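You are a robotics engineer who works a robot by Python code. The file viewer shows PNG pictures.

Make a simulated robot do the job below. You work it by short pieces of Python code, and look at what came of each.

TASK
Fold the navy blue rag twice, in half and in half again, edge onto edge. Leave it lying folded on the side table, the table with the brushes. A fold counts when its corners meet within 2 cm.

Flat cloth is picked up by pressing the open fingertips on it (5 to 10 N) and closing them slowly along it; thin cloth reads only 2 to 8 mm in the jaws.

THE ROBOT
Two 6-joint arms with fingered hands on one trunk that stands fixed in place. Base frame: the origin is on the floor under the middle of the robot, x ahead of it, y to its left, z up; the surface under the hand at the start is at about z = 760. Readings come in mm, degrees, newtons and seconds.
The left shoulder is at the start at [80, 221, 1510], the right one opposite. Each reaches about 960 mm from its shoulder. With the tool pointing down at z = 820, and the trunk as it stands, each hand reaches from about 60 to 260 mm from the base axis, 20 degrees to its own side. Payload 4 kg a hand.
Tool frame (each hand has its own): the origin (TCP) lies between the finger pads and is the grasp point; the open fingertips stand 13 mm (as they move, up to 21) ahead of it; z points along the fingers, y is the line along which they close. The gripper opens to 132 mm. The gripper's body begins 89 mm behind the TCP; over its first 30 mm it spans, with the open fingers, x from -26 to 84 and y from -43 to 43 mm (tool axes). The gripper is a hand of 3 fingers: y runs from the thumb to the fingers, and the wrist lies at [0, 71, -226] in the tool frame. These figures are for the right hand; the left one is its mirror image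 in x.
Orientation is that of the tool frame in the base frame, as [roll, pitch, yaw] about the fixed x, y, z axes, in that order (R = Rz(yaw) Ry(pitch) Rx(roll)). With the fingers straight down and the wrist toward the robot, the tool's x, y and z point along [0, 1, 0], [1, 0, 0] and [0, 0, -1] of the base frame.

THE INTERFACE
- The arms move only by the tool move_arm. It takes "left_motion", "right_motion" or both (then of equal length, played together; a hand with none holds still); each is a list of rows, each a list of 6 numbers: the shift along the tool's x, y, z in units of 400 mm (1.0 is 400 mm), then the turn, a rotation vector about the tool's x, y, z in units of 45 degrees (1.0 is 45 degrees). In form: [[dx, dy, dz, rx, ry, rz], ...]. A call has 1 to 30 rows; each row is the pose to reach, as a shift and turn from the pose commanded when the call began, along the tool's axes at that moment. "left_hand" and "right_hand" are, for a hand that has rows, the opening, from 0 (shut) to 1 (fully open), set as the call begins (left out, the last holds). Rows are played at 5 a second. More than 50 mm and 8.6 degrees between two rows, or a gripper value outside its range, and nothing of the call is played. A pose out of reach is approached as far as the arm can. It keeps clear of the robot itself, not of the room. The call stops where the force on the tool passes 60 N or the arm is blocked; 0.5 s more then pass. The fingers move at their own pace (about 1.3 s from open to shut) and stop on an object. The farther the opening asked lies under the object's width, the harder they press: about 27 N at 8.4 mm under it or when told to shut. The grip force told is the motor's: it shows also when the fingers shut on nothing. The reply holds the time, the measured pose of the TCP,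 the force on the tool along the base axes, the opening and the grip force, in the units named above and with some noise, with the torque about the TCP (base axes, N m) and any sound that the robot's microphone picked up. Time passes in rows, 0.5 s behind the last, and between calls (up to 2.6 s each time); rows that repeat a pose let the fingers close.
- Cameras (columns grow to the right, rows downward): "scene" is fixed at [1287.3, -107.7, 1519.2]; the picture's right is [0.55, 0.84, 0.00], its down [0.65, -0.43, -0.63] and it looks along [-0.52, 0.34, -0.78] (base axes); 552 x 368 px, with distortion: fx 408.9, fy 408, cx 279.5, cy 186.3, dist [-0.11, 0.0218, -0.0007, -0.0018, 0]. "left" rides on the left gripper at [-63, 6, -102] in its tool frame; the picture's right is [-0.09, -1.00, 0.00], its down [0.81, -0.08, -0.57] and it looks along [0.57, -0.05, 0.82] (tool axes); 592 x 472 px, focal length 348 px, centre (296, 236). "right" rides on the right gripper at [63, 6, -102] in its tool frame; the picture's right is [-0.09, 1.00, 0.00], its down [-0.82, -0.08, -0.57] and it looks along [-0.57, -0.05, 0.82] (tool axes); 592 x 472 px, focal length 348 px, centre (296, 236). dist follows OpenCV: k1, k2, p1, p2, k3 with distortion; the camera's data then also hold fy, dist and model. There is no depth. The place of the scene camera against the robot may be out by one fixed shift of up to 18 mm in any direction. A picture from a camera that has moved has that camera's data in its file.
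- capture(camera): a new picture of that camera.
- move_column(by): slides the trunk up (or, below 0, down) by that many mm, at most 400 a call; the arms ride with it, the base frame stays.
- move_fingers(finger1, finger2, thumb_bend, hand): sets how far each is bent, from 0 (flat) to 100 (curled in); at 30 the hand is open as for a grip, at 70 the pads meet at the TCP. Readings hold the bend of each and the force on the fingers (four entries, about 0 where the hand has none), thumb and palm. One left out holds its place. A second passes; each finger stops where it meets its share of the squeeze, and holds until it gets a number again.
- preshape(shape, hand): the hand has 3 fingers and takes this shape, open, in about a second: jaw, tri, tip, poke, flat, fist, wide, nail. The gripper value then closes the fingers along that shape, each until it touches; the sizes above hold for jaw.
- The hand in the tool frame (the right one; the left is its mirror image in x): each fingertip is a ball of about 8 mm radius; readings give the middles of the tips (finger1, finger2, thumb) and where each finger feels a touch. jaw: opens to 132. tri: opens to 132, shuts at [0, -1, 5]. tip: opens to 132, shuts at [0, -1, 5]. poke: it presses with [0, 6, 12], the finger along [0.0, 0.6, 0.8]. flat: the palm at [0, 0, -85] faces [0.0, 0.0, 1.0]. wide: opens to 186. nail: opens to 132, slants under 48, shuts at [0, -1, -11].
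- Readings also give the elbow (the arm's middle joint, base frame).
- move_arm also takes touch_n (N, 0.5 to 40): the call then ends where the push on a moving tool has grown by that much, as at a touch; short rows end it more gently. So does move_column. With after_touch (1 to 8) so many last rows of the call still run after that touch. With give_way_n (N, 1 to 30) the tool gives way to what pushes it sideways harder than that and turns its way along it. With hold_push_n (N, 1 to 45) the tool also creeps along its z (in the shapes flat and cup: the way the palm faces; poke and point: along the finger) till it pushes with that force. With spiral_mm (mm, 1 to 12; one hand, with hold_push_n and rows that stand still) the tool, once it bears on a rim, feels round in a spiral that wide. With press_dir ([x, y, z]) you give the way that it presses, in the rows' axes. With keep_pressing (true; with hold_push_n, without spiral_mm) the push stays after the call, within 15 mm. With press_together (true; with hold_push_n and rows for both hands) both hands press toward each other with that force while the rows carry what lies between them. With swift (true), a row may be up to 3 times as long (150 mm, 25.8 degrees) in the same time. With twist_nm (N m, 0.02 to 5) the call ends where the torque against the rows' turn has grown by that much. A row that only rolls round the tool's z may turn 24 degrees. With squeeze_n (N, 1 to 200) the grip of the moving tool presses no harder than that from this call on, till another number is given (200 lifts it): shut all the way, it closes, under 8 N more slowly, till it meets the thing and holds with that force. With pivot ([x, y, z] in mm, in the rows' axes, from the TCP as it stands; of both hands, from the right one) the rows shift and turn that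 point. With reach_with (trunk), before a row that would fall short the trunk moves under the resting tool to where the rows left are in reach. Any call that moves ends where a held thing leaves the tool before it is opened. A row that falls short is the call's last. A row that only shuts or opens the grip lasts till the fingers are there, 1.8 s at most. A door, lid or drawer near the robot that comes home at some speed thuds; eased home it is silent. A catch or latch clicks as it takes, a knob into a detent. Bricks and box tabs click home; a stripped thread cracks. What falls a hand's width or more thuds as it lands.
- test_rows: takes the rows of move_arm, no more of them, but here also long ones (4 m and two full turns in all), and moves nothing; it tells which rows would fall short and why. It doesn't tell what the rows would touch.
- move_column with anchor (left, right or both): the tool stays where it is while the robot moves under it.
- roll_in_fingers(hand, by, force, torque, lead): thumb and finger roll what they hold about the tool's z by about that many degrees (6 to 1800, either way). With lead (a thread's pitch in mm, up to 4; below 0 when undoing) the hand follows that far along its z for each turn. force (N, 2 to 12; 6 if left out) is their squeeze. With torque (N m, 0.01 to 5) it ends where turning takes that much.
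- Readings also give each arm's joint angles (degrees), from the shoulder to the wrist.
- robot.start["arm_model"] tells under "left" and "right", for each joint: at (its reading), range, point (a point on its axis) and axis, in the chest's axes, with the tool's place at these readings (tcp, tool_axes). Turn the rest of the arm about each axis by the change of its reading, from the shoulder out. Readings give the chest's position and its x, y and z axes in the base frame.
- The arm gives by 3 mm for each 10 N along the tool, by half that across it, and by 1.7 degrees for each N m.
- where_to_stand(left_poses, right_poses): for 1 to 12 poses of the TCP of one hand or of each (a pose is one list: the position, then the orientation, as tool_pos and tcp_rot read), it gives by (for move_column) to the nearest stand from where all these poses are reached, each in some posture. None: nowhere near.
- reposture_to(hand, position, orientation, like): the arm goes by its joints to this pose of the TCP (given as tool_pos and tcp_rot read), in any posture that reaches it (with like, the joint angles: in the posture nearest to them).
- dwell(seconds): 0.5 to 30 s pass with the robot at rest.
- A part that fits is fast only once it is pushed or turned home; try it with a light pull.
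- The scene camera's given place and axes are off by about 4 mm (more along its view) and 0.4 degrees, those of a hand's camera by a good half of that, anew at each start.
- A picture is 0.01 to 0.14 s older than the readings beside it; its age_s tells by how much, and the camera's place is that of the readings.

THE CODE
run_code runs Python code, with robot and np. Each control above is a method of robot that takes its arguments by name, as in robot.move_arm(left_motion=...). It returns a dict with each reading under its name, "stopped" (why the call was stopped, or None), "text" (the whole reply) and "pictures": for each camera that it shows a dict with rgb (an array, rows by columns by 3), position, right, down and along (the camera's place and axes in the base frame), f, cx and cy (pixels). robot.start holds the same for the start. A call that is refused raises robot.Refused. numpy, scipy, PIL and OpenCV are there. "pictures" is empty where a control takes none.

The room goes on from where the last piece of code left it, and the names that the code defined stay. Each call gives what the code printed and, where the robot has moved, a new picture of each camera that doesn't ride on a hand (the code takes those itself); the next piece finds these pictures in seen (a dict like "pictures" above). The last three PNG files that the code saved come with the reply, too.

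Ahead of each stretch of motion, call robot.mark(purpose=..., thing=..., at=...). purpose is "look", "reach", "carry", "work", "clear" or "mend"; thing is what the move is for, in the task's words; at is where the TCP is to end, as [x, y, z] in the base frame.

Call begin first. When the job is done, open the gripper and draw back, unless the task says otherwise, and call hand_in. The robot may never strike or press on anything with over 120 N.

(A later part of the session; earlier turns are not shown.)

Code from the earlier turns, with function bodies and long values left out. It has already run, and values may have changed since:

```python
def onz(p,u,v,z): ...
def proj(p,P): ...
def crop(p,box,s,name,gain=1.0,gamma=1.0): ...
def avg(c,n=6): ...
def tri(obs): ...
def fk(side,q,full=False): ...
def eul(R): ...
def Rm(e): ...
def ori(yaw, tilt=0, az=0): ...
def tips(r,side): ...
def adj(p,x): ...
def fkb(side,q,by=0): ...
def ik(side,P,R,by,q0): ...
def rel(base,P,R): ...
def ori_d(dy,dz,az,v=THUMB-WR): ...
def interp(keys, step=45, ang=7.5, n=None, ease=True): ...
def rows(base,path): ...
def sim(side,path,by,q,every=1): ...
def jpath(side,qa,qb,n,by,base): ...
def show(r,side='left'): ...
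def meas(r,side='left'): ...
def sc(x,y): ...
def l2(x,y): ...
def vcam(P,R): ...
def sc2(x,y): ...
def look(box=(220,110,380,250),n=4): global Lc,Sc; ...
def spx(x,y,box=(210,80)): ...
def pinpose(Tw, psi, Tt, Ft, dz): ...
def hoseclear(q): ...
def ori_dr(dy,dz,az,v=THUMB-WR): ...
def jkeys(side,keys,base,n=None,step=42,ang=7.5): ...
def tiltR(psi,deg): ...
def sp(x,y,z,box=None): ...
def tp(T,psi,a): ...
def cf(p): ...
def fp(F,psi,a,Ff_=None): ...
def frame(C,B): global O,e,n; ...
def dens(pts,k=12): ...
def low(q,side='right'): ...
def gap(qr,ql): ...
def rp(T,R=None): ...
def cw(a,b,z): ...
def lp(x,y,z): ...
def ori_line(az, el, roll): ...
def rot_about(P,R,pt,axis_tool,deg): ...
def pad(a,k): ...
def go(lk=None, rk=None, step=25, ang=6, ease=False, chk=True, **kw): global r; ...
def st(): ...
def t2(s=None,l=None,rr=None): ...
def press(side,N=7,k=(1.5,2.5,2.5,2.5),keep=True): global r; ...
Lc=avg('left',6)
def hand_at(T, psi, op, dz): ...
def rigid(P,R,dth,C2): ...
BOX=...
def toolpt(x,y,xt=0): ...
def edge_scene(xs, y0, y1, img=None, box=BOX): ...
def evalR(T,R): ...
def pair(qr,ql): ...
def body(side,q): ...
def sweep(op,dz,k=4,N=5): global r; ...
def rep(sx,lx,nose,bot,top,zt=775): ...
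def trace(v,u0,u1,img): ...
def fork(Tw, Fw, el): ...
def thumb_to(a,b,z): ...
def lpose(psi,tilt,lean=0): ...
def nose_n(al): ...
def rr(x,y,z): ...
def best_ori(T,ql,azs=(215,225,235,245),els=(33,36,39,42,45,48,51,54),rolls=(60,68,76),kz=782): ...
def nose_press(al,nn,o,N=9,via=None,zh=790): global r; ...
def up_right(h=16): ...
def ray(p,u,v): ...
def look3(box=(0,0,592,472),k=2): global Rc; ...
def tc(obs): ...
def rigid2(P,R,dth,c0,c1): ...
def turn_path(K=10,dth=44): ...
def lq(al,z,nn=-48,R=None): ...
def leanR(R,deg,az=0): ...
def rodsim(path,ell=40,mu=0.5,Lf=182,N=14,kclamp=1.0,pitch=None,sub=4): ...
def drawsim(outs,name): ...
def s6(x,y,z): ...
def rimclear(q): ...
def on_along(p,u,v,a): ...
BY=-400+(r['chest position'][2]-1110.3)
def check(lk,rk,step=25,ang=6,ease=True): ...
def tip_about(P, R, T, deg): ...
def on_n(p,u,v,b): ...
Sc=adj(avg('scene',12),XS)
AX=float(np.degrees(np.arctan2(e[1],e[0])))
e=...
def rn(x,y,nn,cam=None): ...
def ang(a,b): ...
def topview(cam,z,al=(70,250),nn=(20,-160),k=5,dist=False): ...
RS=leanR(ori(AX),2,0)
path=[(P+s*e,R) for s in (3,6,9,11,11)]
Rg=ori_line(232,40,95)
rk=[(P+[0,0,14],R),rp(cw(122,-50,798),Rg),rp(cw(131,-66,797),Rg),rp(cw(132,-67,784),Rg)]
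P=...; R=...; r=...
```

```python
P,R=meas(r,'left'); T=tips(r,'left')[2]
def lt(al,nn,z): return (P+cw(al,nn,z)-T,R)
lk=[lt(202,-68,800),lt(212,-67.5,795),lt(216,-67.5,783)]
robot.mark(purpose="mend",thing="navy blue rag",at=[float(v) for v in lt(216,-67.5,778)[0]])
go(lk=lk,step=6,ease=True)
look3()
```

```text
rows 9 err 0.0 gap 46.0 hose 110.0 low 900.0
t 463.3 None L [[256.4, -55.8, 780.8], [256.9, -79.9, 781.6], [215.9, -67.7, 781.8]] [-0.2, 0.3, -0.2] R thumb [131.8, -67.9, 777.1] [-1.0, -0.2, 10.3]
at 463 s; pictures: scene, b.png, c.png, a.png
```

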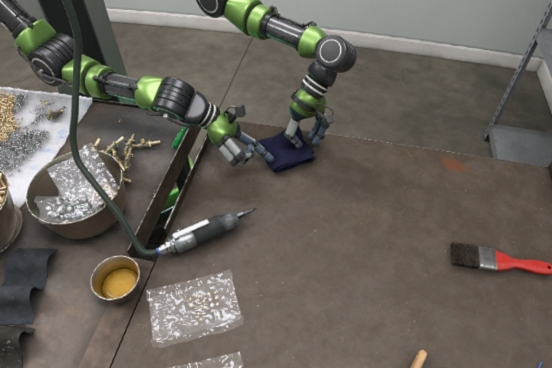

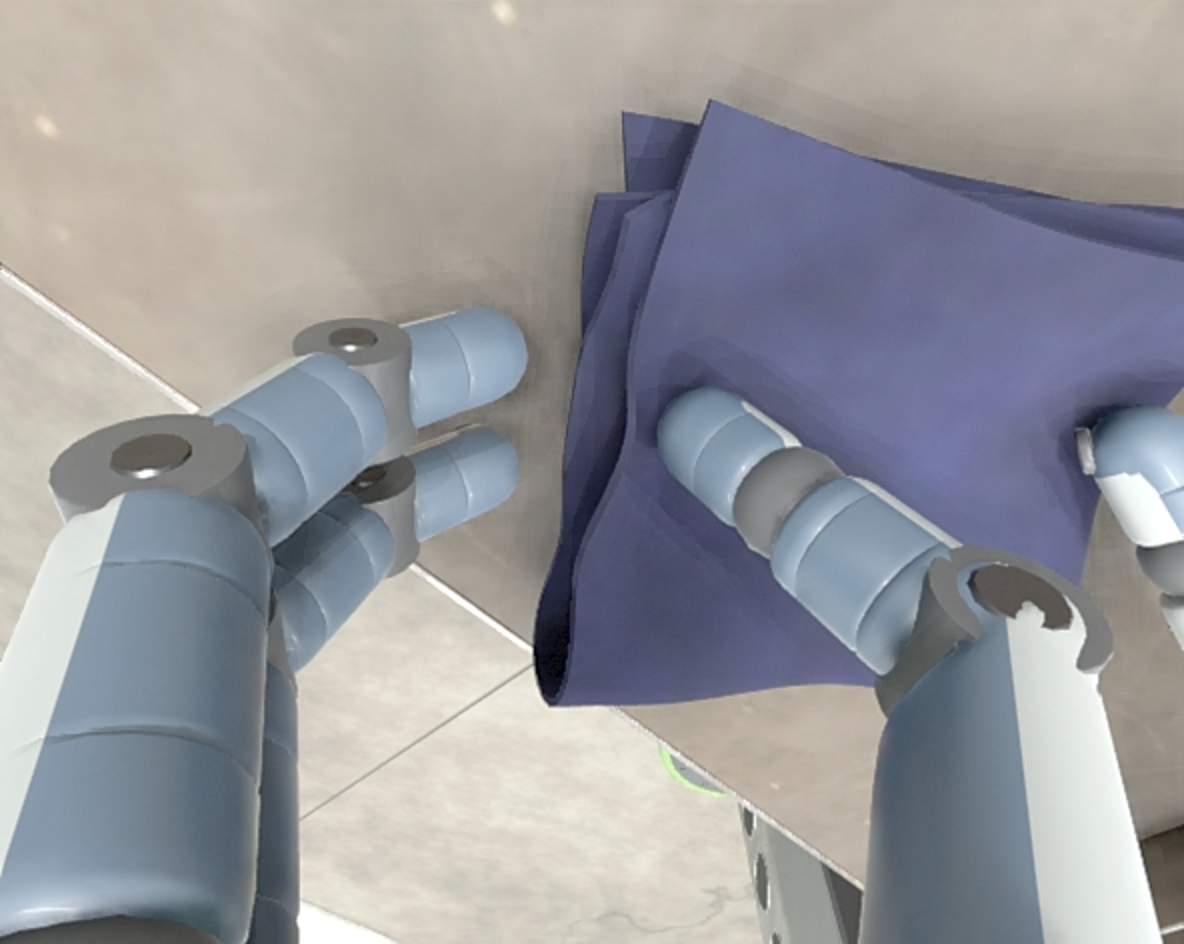

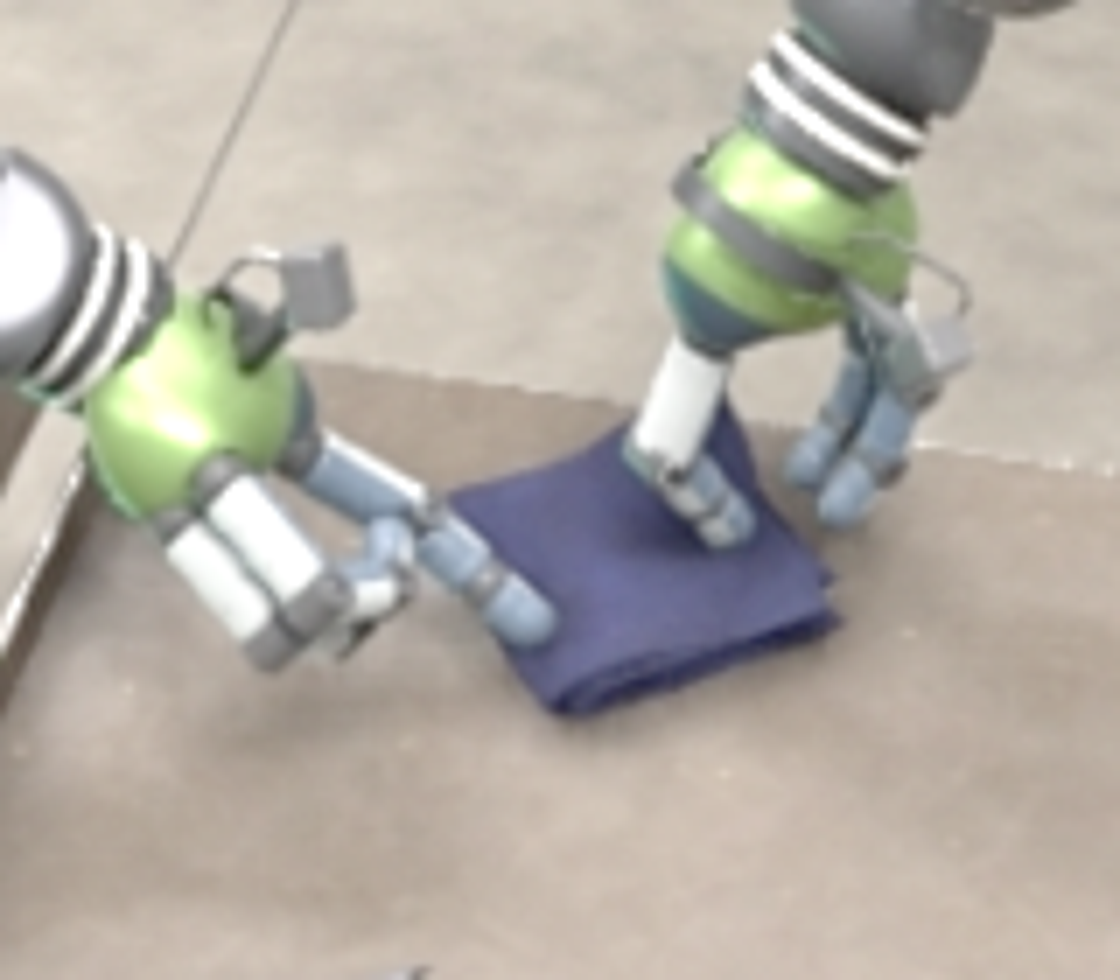

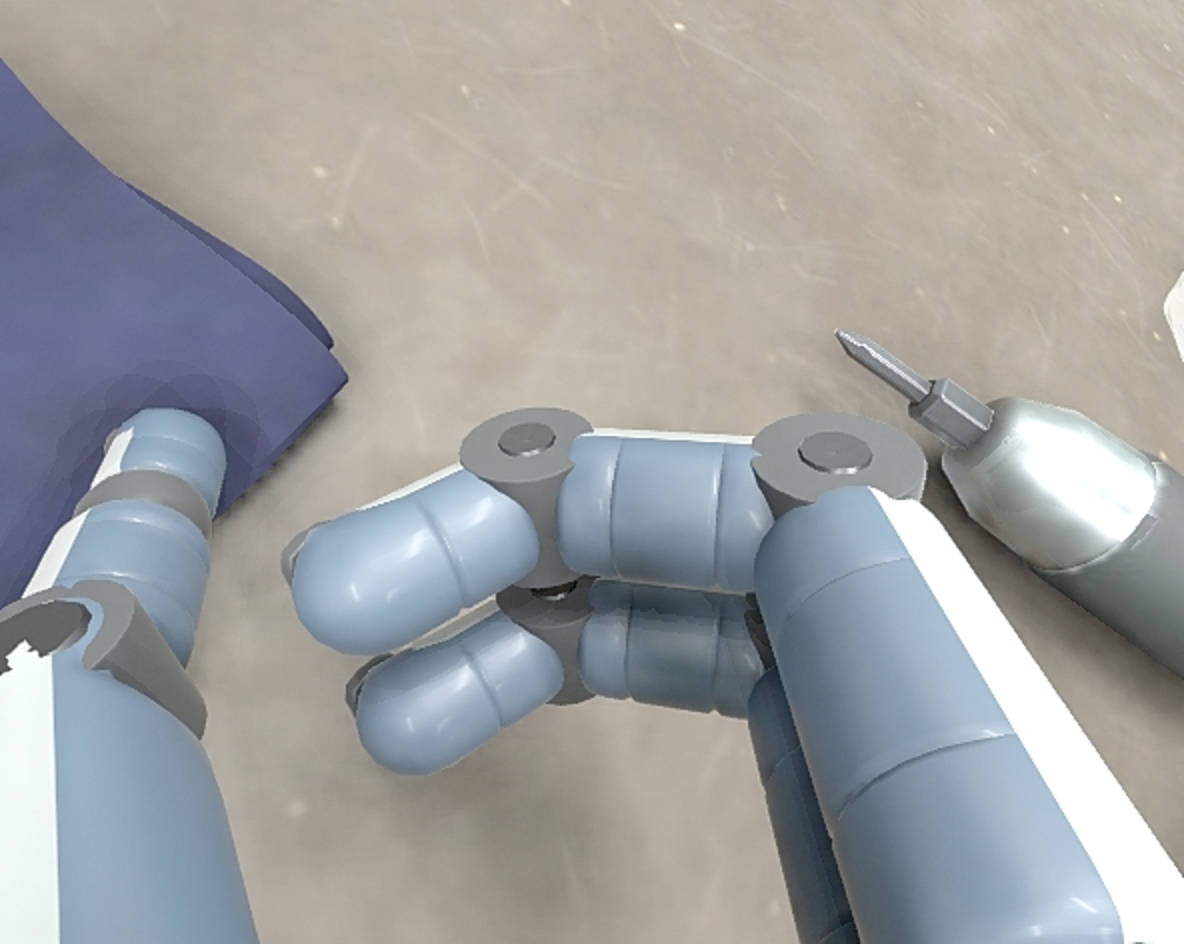

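```python
press('left',10,k=(1.5,3,3.5,3.5,3.5),keep=True)
look3()
crop(Sc,(255,115,330,185),14,'c.png',1.7,0.55)
```

```text
t 464.6 None L [[256.0, -55.2, 774.2], [256.6, -79.3, 774.8], [216.0, -67.2, 776.2]] [-1.9, -1.3, 10.5] R thumb [131.8, -68.1, 777.1] [-1.4, 0.4, 9.9]
at 465 s; pictures: scene, b.png, a.png, c.png
```

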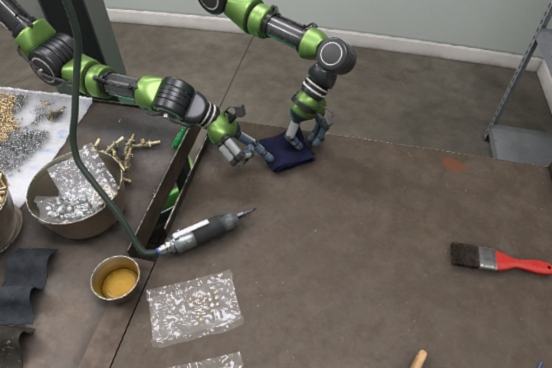

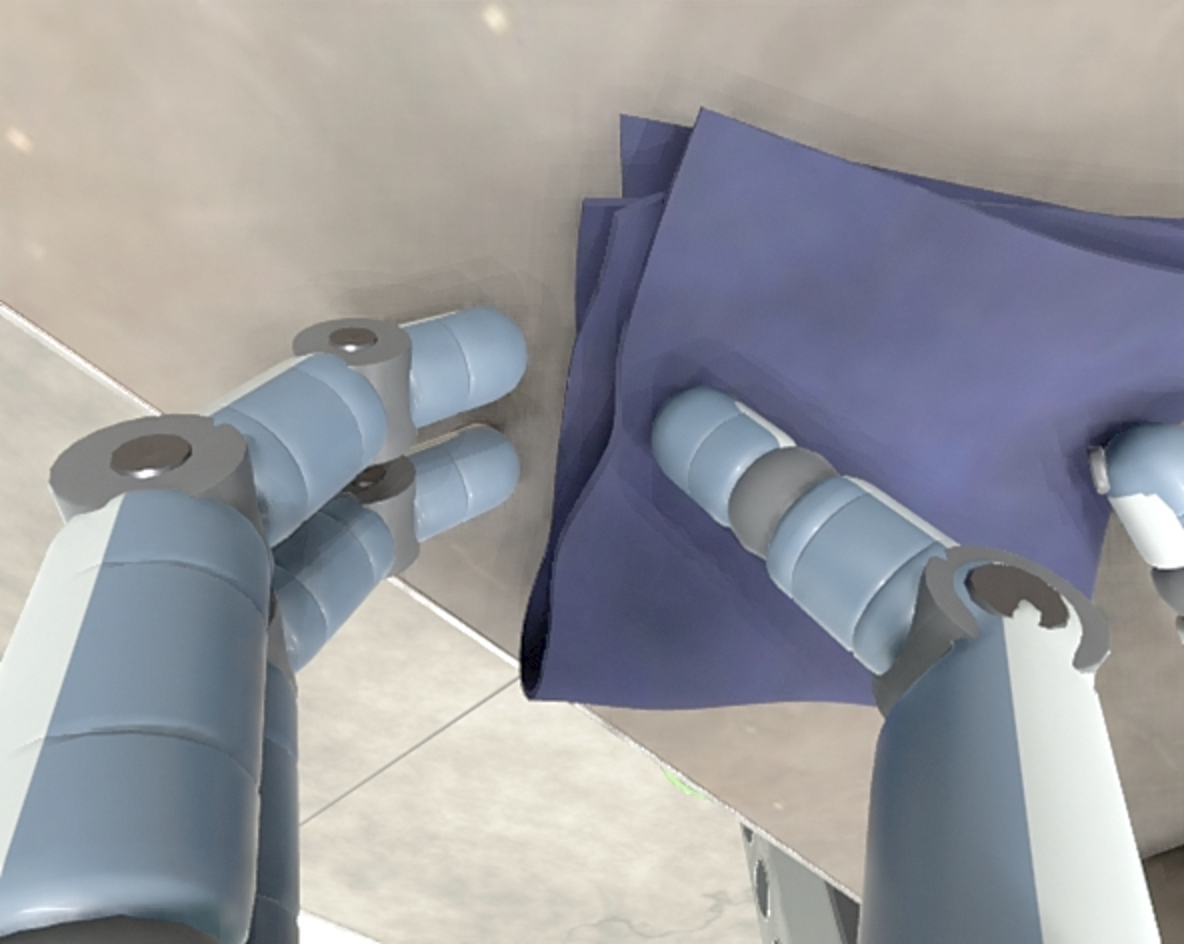

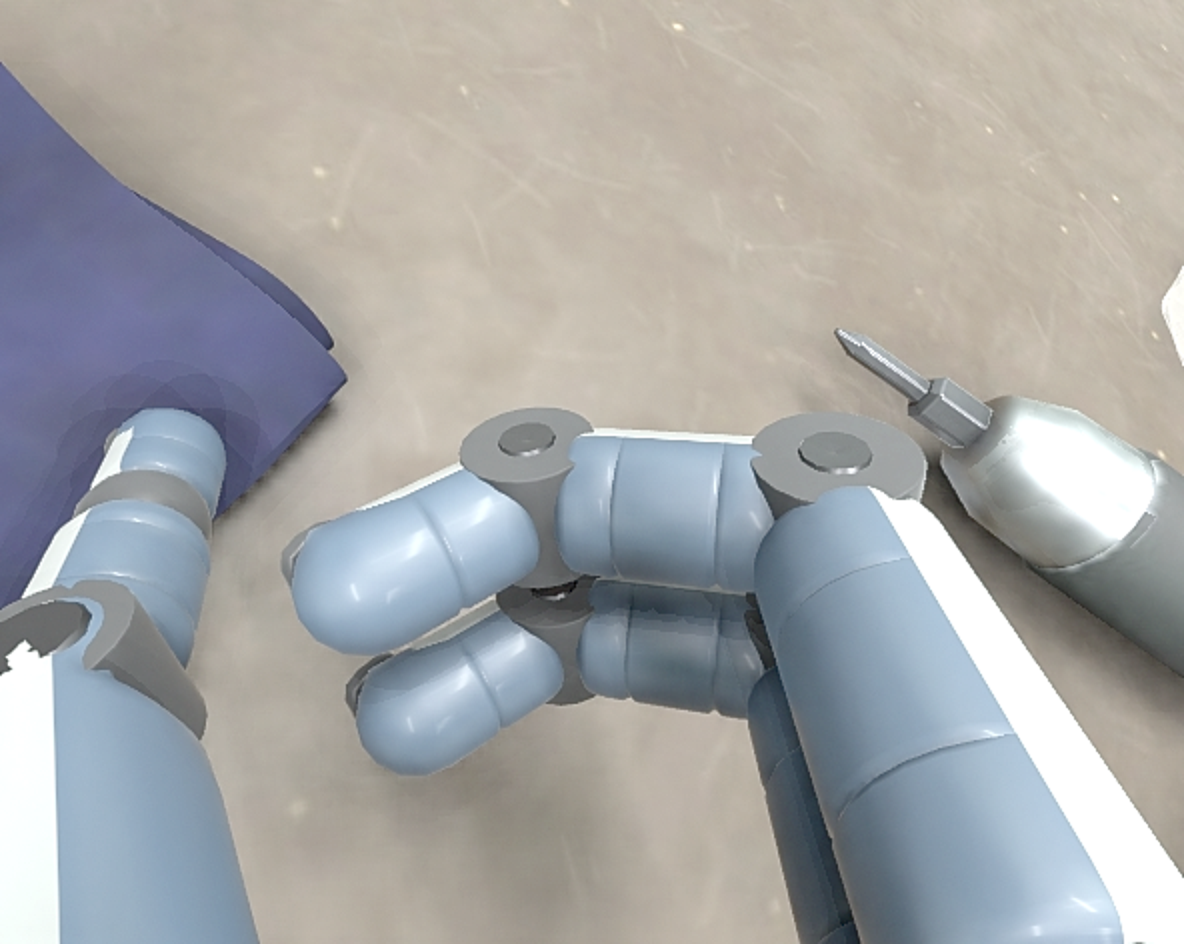

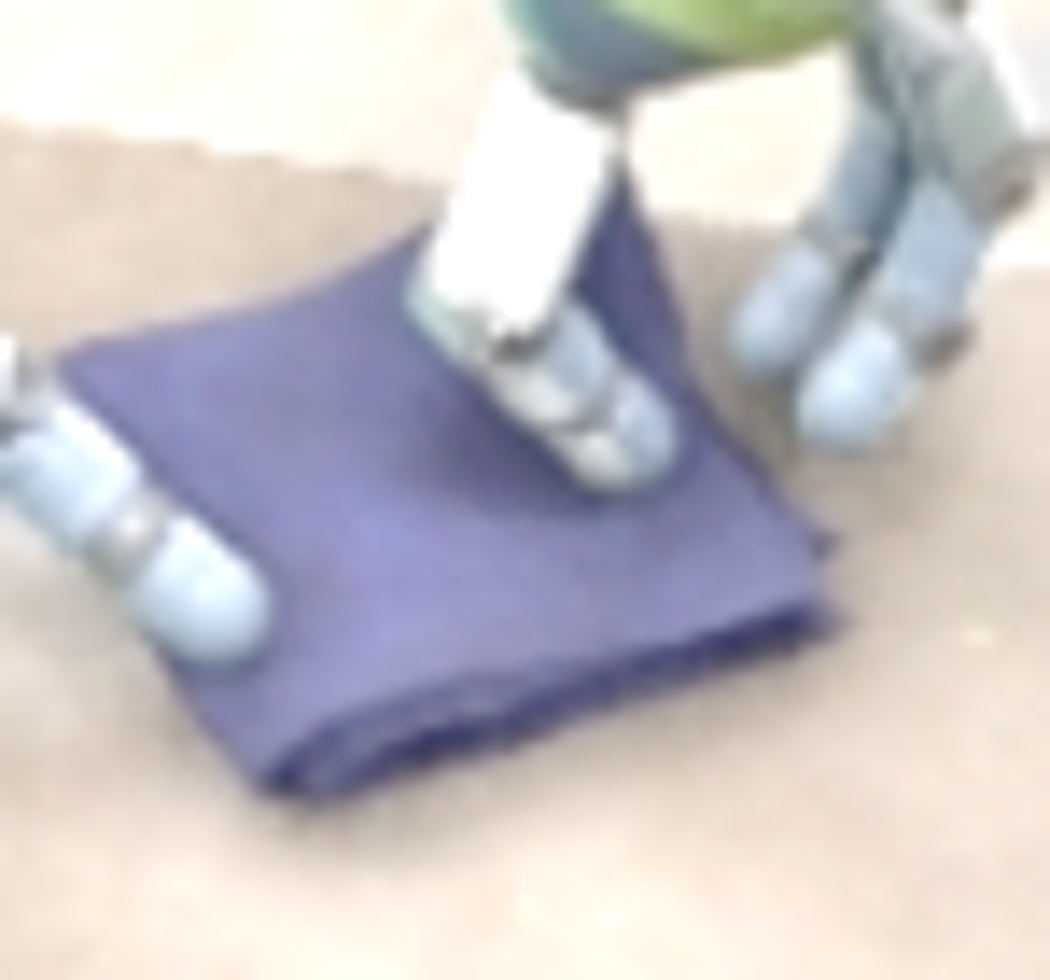

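```python
def s14(x,y,o=(255,115)): return ((o[0]+x/14-BOX[0])*7,(o[1]+y/14-BOX[1])*7)
print('B',t2(l=(620,114),s=s14(848,622)))
print('C',t2(l=(701,107),s=s14(822,597)))
print('A',t2(l=(582,198),s=s14(840,545)))
print('D',[lp(616,209,z).tolist() for z in (778,782,786)])
print('NR',t2(l=(530,700),s=s14(620,170)),t2(l=(530,700),s=s14(612,150)))
print('hem nose',cf(sp(*s14(50,365),776)))
print('flap hem',[(z,lp(870,706,z).tolist(),lp(780,701,z).tolist(),lp(660,710,z).tolist()) for z in (776,784,792)])
print('nose',[lp(*p,770).tolist() for p in [(1107,520),(1092,595)]],[rr(*p,770).tolist() for p in [(347,378),(215,515)]])
print('edge mid', lp(615,400,774), lp(565,400,772))
```

```text
B ([236.2, -19.2, 763.4], 0.4)
C ([226.5, -15.5, 778.7], 0.1)
A ([241.2, -30.7, 770.4], 0.3)
D [[236.4, -30.0, 778.0], [236.6, -29.2, 782.0], [236.8, -28.3, 786.0]]
NR ([243.3, -112.5, 798.0], 2.1) ([244.0, -116.3, 797.1], 0.3)
hem nose [ 136.3 -136.3  776. ]
flap hem [(776, [163.1, -138.5, 776.0], [185.1, -138.5, 776.0], [213.1, -144.1, 776.0]), (784, [168.9, -128.8, 784.0], [189.3, -128.8, 784.0], [215.3, -134.1, 784.0]), (792, [174.7, -119.2, 792.0], [193.5, -119.2, 792.0], [217.4, -124.0, 792.0])]
nose [[127.7, -84.0, 770.0], [120.7, -104.4, 770.0]] [[121.6, -33.2, 770.0], [122.5, -71.7, 770.0]]
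edge mid [232.7 -63.3 774. ] [241.6 -65.1 772. ]
at 465 s; pictures: none, as the robot has not moved
```

```python
P,R=meas(r,'left')
lk=[(P+[0,0,16],R),(P+[0,0,34]-6*e,R)]
robot.mark(purpose="mend",thing="navy blue rag",at=[float(v) for v in lk[-1][0]])
go(lk=lk,step=9,ease=True)
look3()
crop(Sc,(255,115,330,185),14,'c.png',1.7,0.55)
```

```text
rows 7 err 0.0 gap 62.0 hose 111.0 low 901.0
t 466.4 None L [[249.1, -56.0, 804.3], [249.6, -80.2, 805.0], [208.3, -67.1, 805.9]] [-0.2, 0.1, -0.6] R thumb [132.0, -67.9, 776.9] [-1.8, -0.1, 11.7]
at 466 s; pictures: scene, b.png, a.png, c.png
```

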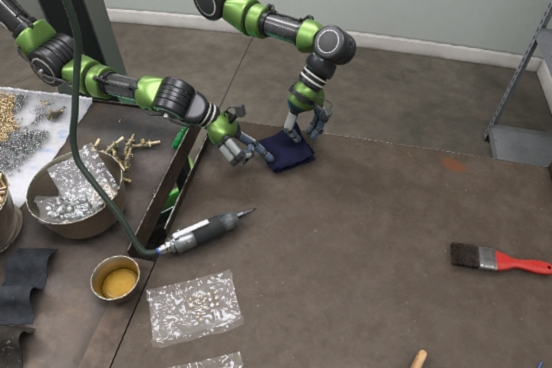

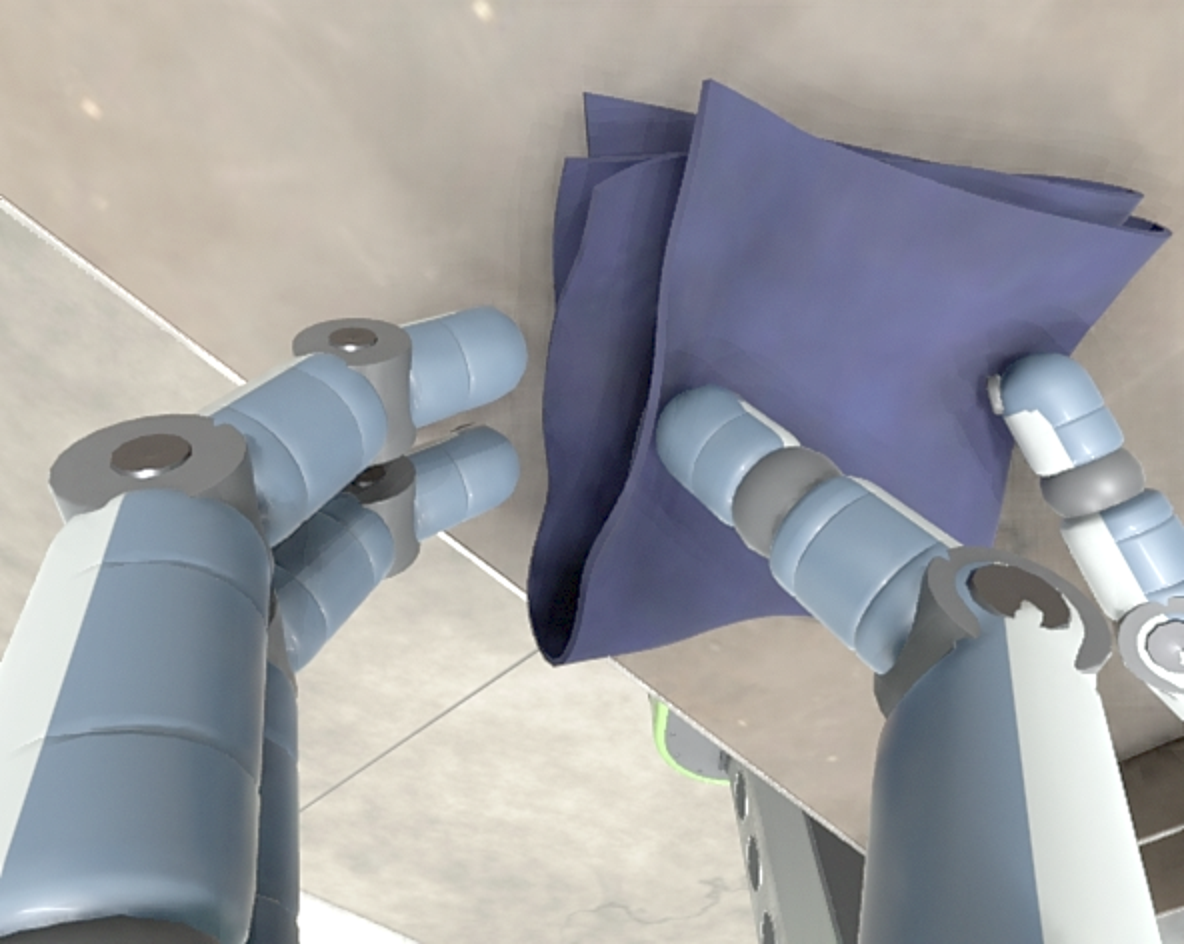

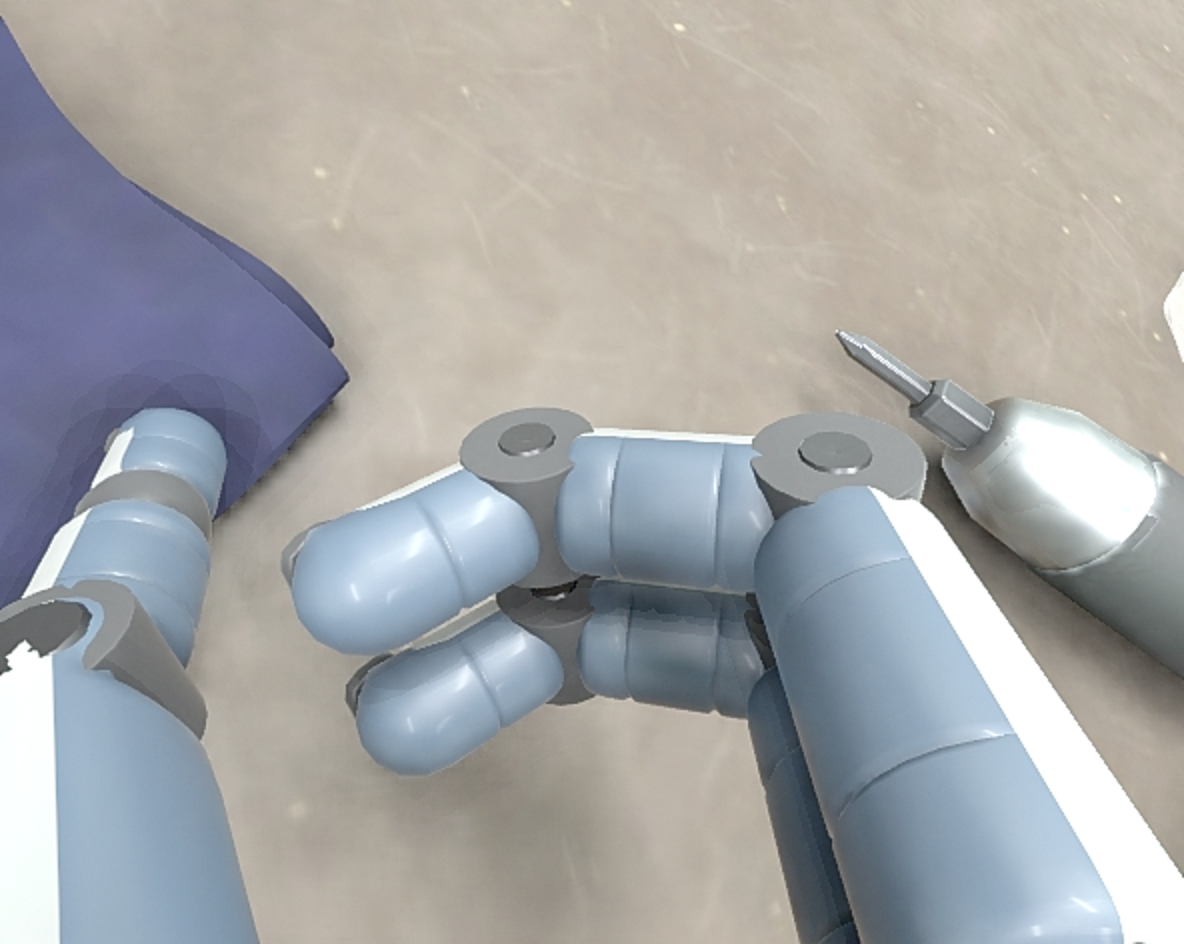

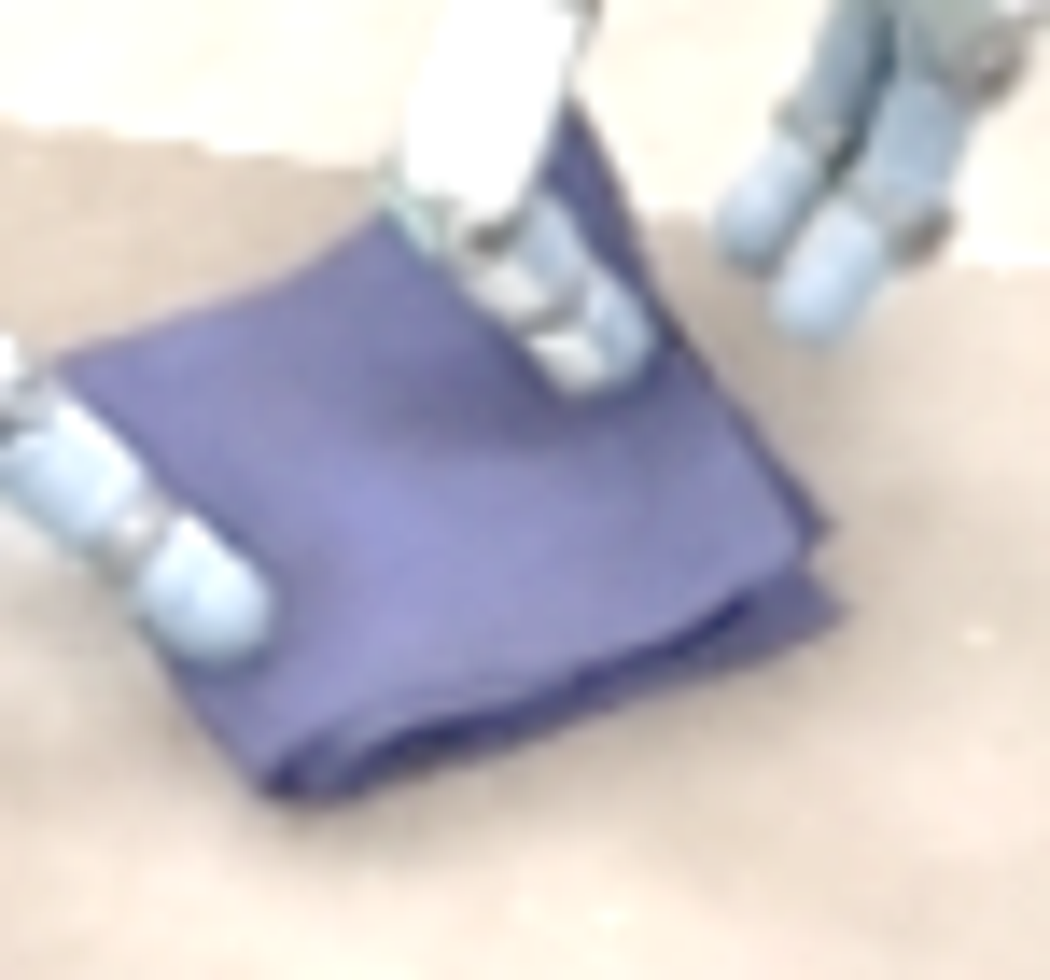

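```python
print('B',t2(l=(584,93),s=s14(850,607)))
print('C',t2(l=(707,80),s=s14(803,562)))
print('A',t2(l=(566,158),s=s14(836,525)))
print('D',[lp(596,185,z).tolist() for z in (776,782,788)])
print('NR',t2(l=(555,665),s=s14(570,98)))
print('edge mid',t2(l=(657,350),s=s14(690,365)),t2(l=(652,400),s=s14(660,320)))
print('outer nose',t2(l=(1172,233),rr=(349,378)),'inner',t2(l=(1144,194),rr=(333,345)))
crop(Lc,(240,20,440,350),3,'b.png',1.8,0.55)
```

```text
B ([235.6, -19.1, 767.9], 0.1)
C ([218.1, -12.7, 795.0], 1.2)
A ([237.8, -28.7, 779.3], 0.1)
D [[231.9, -33.4, 776.0], [232.0, -32.2, 782.0], [232.1, -31.1, 788.0]]
NR ([232.0, -113.4, 818.8], 1.3)
edge mid ([220.2, -51.7, 807.8], 0.1) ([219.7, -60.2, 811.0], 1.0)
outer nose ([119.8, -33.2, 773.8], 1.4) inner ([127.6, -27.4, 771.6], 1.8)
at 466 s; pictures: b.png
```

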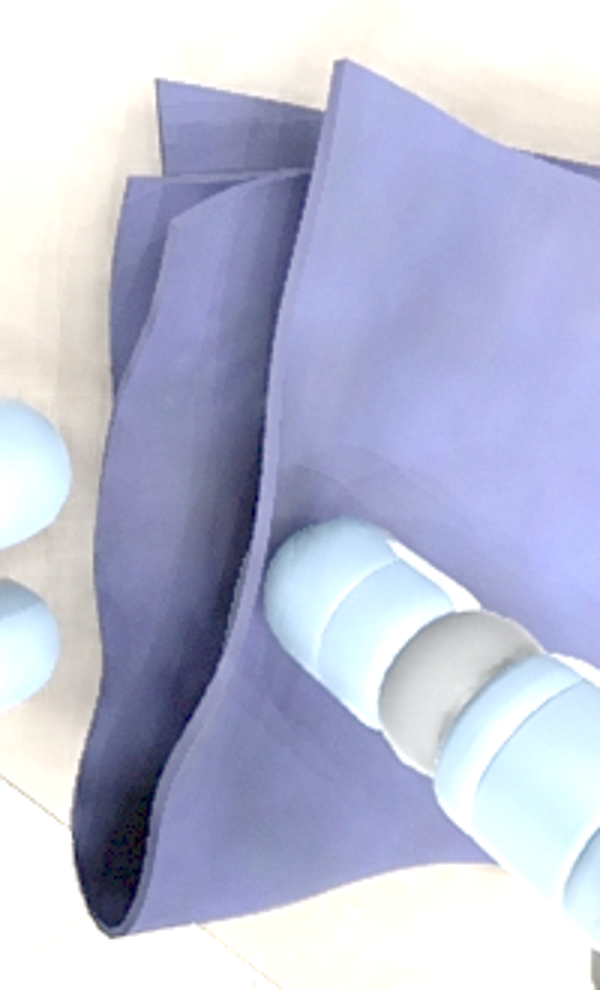

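```python
P,R=meas(r,'left')
lk=[(P+[0,0,6]-8*e,R),(P+[0,0,6]-22*e,R)]
robot.mark(purpose="mend",thing="navy blue rag",at=[float(v) for v in lk[-1][0]])
go(lk=lk,step=9,ease=True)
look3()
crop(Sc,(255,115,330,185),14,'c.png',1.7,0.55)
```

```text
rows 5 err 0.0 gap 49.0 hose 110.0 low 900.0
t 467.8 None L [[229.6, -57.1, 810.4], [230.1, -81.3, 811.1], [188.8, -68.2, 812.0]] [0.4, -0.8, 0.3] R thumb [132.0, -67.9, 776.9] [-1.8, -0.2, 9.8]
at 468 s; pictures: scene, b.png, a.png, c.png
```

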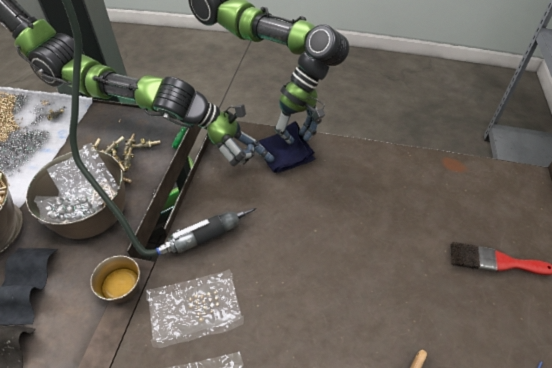

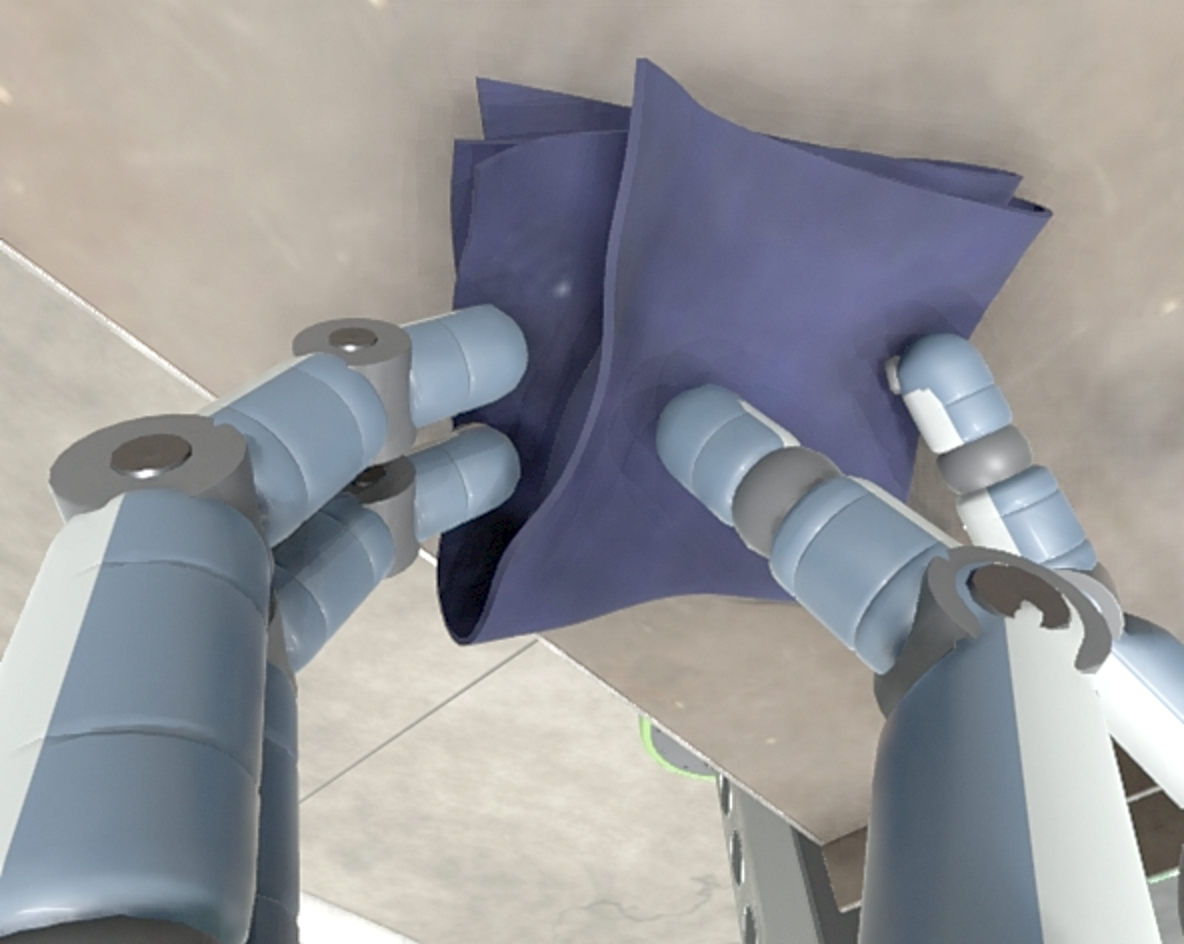

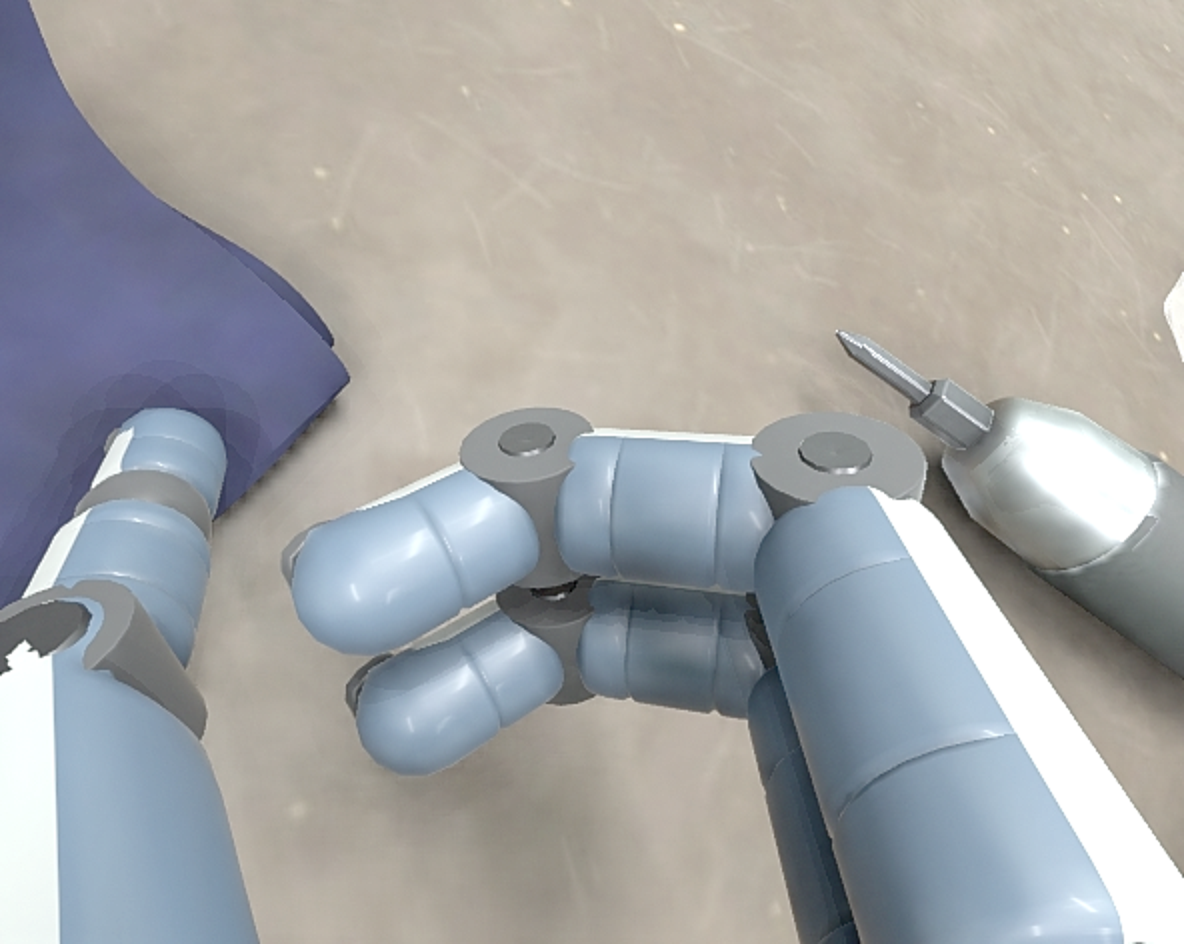

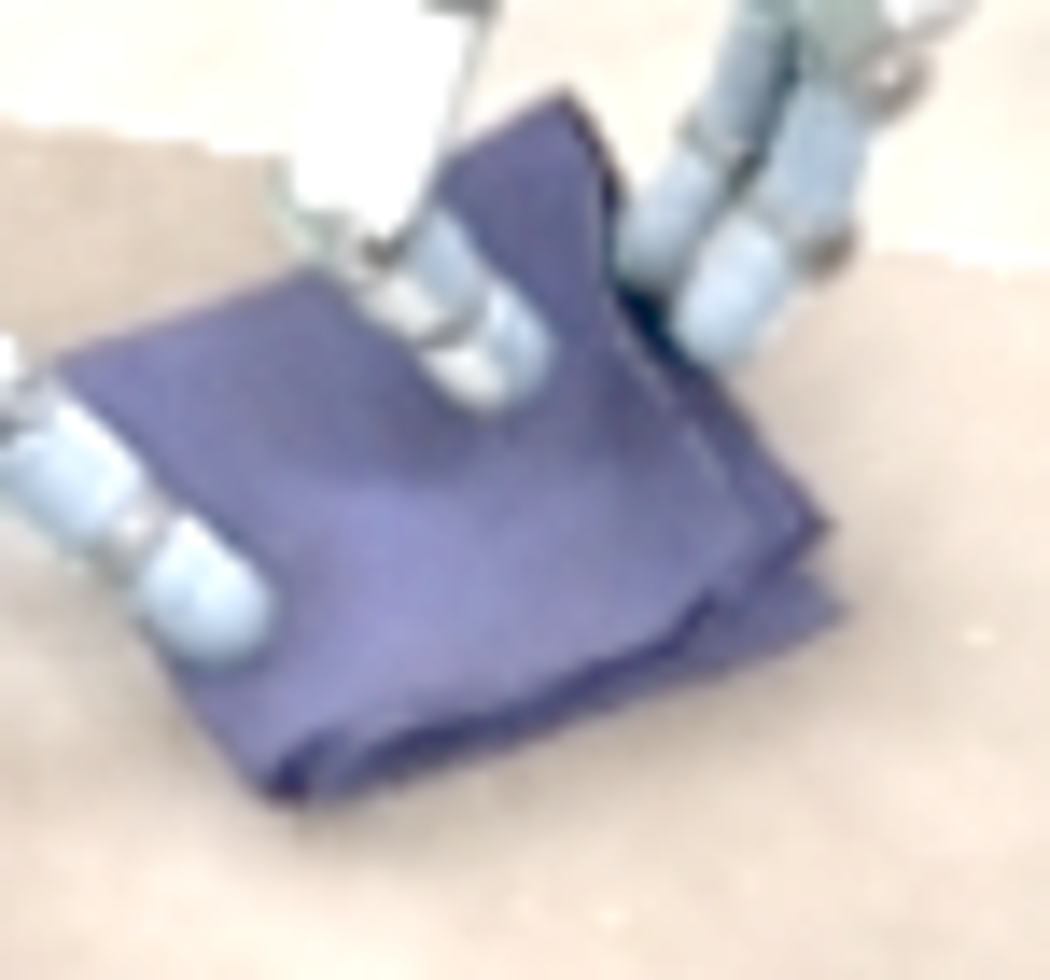

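```python
print('C',t2(l=(641,59),s=s14(775,555)))
print('NR',t2(l=(465,644),s=s14(563,90)))
print('edge mid',t2(l=(607,340),s=s14(665,400)),t2(l=(600,400),s=s14(630,335)))
print('crease',[(z,lp(590,365,z).tolist(),lp(556,450,z).tolist()) for z in (778,786,792)])
```

```text
C ([208.5, -10.2, 804.2], 2.6)
NR ([228.6, -110.4, 824.1], 0.9)
edge mid ([209.2, -48.9, 810.0], 3.7) ([208.6, -57.3, 817.9], 2.1)
crease [(778, [208.3, -71.5, 778.0], [214.4, -94.0, 778.0]), (786, [208.6, -67.9, 786.0], [214.3, -89.2, 786.0]), (792, [208.9, -65.2, 792.0], [214.3, -85.5, 792.0])]
at 468 s; pictures: none, as the robot has not moved
```

```python
E=np.array([onz(Lc,*l2(*p),760) for p in [(2,243),(215,398),(425,553),(540,637),(700,770),(822,868)]])
print(E.round(1)); print((E[:,0]-E[:,1]).round(1))
Es=np.array([sp(*p,760) for p in [(300,362),(500,384),(800,425),(1110,470)]]); print(Es,(Es[:,0]-Es[:,1]).round(1))
pf=np.polyfit(E[:5,0],E[:5,1],1); print(pf,np.degrees(np.arctan(pf[0])))
print('thumb pin now',cw(187,-72,776).round())
ql0=np.array(r['left_joint angles'])
for Tw in [(640,360),(655,375),(670,390),(690,410)]:
    for dz in (0,-12,-20):
        Pq,Rq=hand_at([Tw[0],Tw[1],776.5],135,19,dz); q,er=ik('left',Pq,Rq,BY,ql0); print(Tw,dz,round(er,1),q.round().tolist())
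print(robot.start['arm_model']['left']['range'])
```

```text
[[730.  471.6 760. ]
 [692.3 434.  760. ]
 [642.8 385.4 760. ]
 [608.9 351.7 760. ]
 [539.8 291.7 760. ]
 [471.5 230.6 760. ]]
[258.3 258.3 257.4 257.2 248.1 240.9]
[[534.  270.4 760. ]
 [587.6 329.3 760. ]
 [669.8 413.8 760. ]
 [753.8 498.8 760. ]] [263.6 258.3 256.  255. ]
[   0.94988618 -223.65071218] 43.52777140963548
thumb pin now [711. 317. 776.]
(640, 360) 0 0.0 [21.0, 27.0, 0.0, 83.0, 35.0, -92.0, 121.0]
(640, 360) -12 0.0 [29.0, 22.0, 0.0, 84.0, 55.0, -86.0, 112.0]
(640, 360) -20 0.0 [33.0, 20.0, 0.0, 81.0, 70.0, -82.0, 103.0]
(655, 375) 0 0.0 [22.0, 30.0, 0.0, 78.0, 35.0, -91.0, 119.0]
(655, 375) -12 0.0 [29.0, 25.0, 0.0, 79.0, 55.0, -85.0, 111.0]
(655, 375) -20 0.0 [34.0, 23.0, 0.0, 75.0, 70.0, -82.0, 102.0]
(670, 390) 0 0.0 [23.0, 34.0, 0.0, 72.0, 35.0, -90.0, 117.0]
(670, 390) -12 0.0 [30.0, 29.0, 0.0, 74.0, 55.0, -84.0, 108.0]
(670, 390) -20 0.0 [34.0, 27.0, 0.0, 70.0, 71.0, -82.0, 100.0]
(690, 410) 0 0.0 [24.0, 39.0, 0.0, 64.0, 36.0, -87.0, 114.0]
(690, 410) -12 0.0 [31.0, 34.0, 0.0, 65.0, 56.0, -83.0, 105.0]
(690, 410) -20 0.0 [35.0, 32.0, 0.0, 61.0, 71.0, -81.0, 96.0]
[[-107.0, 107.0], [-66.0, 124.0], [0.0, 0.0], [2.0, 147.0], [-164.0, 164.0], [-115.0, 115.0], [-172.0, 172.0]]
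at 468 s; pictures: none, as the robot has not moved
```

```python
P,R=meas(r,'left'); LH=18
ps=AX-8; ud=np.array([np.cos(np.radians(ps)),np.sin(np.radians(ps)),0])
T0=cw(187,-73,776.5)
def hp(du,z,dz=0): 
    T=T0+du*ud; T[2]=z; return hand_at(T,ps,19,dz)
lk=[(P+[0,0,14],R),hp(-18,831),hp(-34,826),hp(-34,808),hp(-22,805),hp(-9,801),hp(-2,792),hp(0,782)]
_=check(lk,None,step=10)
robot.mark(purpose="mend",thing="navy blue rag",at=[float(v) for v in hp(0,777)[0]])
go(lk=lk,step=9,ease=True,left_hand=19/132)
look3()
```

```text
[210.0, -69.0, 820.0] [132.0, -68.0, 777.0] 0.0 0.0 (52, 'thumb') low 902 rim 74 hose 109 kn 807
[210.0, -69.0, 827.0] [132.0, -68.0, 777.0] 0.0 0.0 (56, 'thumb') low 902 rim 74 hose 109 kn 807
[208.0, -69.0, 832.0] [132.0, -68.0, 777.0] 0.0 0.0 (57, 'thumb') low 902 rim 74 hose 109 kn 807
[198.0, -71.0, 834.0] [132.0, -68.0, 777.0] 0.0 0.0 (52, 'thumb') low 902 rim 74 hose 109 kn 807
[188.0, -73.0, 836.0] [132.0, -68.0, 777.0] 0.0 0.0 (44, 'cam') low 902 rim 74 hose 109 kn 807
[177.0, -74.0, 834.0] [132.0, -68.0, 777.0] 0.0 0.0 (34, 'cam') low 902 rim 74 hose 109 kn 807
[171.0, -75.0, 830.0] [132.0, -68.0, 777.0] 0.0 0.0 (27, 'cam') low 902 rim 74 hose 109 kn 807
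[171.0, -75.0, 820.0] [132.0, -68.0, 777.0] 0.0 0.0 (24, 'cam') low 902 rim 74 hose 109 kn 807
[171.0, -75.0, 812.0] [132.0, -68.0, 777.0] 0.0 0.0 (19, 'thumb') low 902 rim 74 hose 109 kn 807
[180.0, -74.0, 810.0] [132.0, -68.0, 777.0] 0.0 0.0 (23, 'thumb') low 902 rim 74 hose 109 kn 807
[190.0, -73.0, 808.0] [132.0, -68.0, 777.0] 0.0 0.0 (29, 'thumb') low 902 rim 74 hose 109 kn 807
[198.0, -72.0, 804.0] [132.0, -68.0, 777.0] 0.0 0.0 (34, 'thumb') low 902 rim 74 hose 109 kn 807
[203.0, -71.0, 796.0] [132.0, -68.0, 777.0] 0.0 0.0 (36, 'thumb') low 902 rim 74 hose 109 kn 807
[204.0, -70.0, 790.0] [132.0, -68.0, 777.0] 0.0 0.0 (36, 'thumb') low 902 rim 74 hose 109 kn 807
[205.0, -70.0, 786.0] [132.0, -68.0, 777.0] 0.0 0.0 (36, 'thumb') low 902 rim 74 hose 109 kn 807
rows 17 err 0.0 gap 21.0 hose 110.0 low 901.0
t 471.6 None L [[217.8, -54.2, 779.4], [219.9, -77.8, 779.9], [184.3, -70.7, 780.5]] [0.3, -0.3, -0.4] R thumb [132.1, -67.9, 776.9] [-1.8, -0.5, 10.0]
at 472 s; pictures: scene, b.png, c.png, a.png
```

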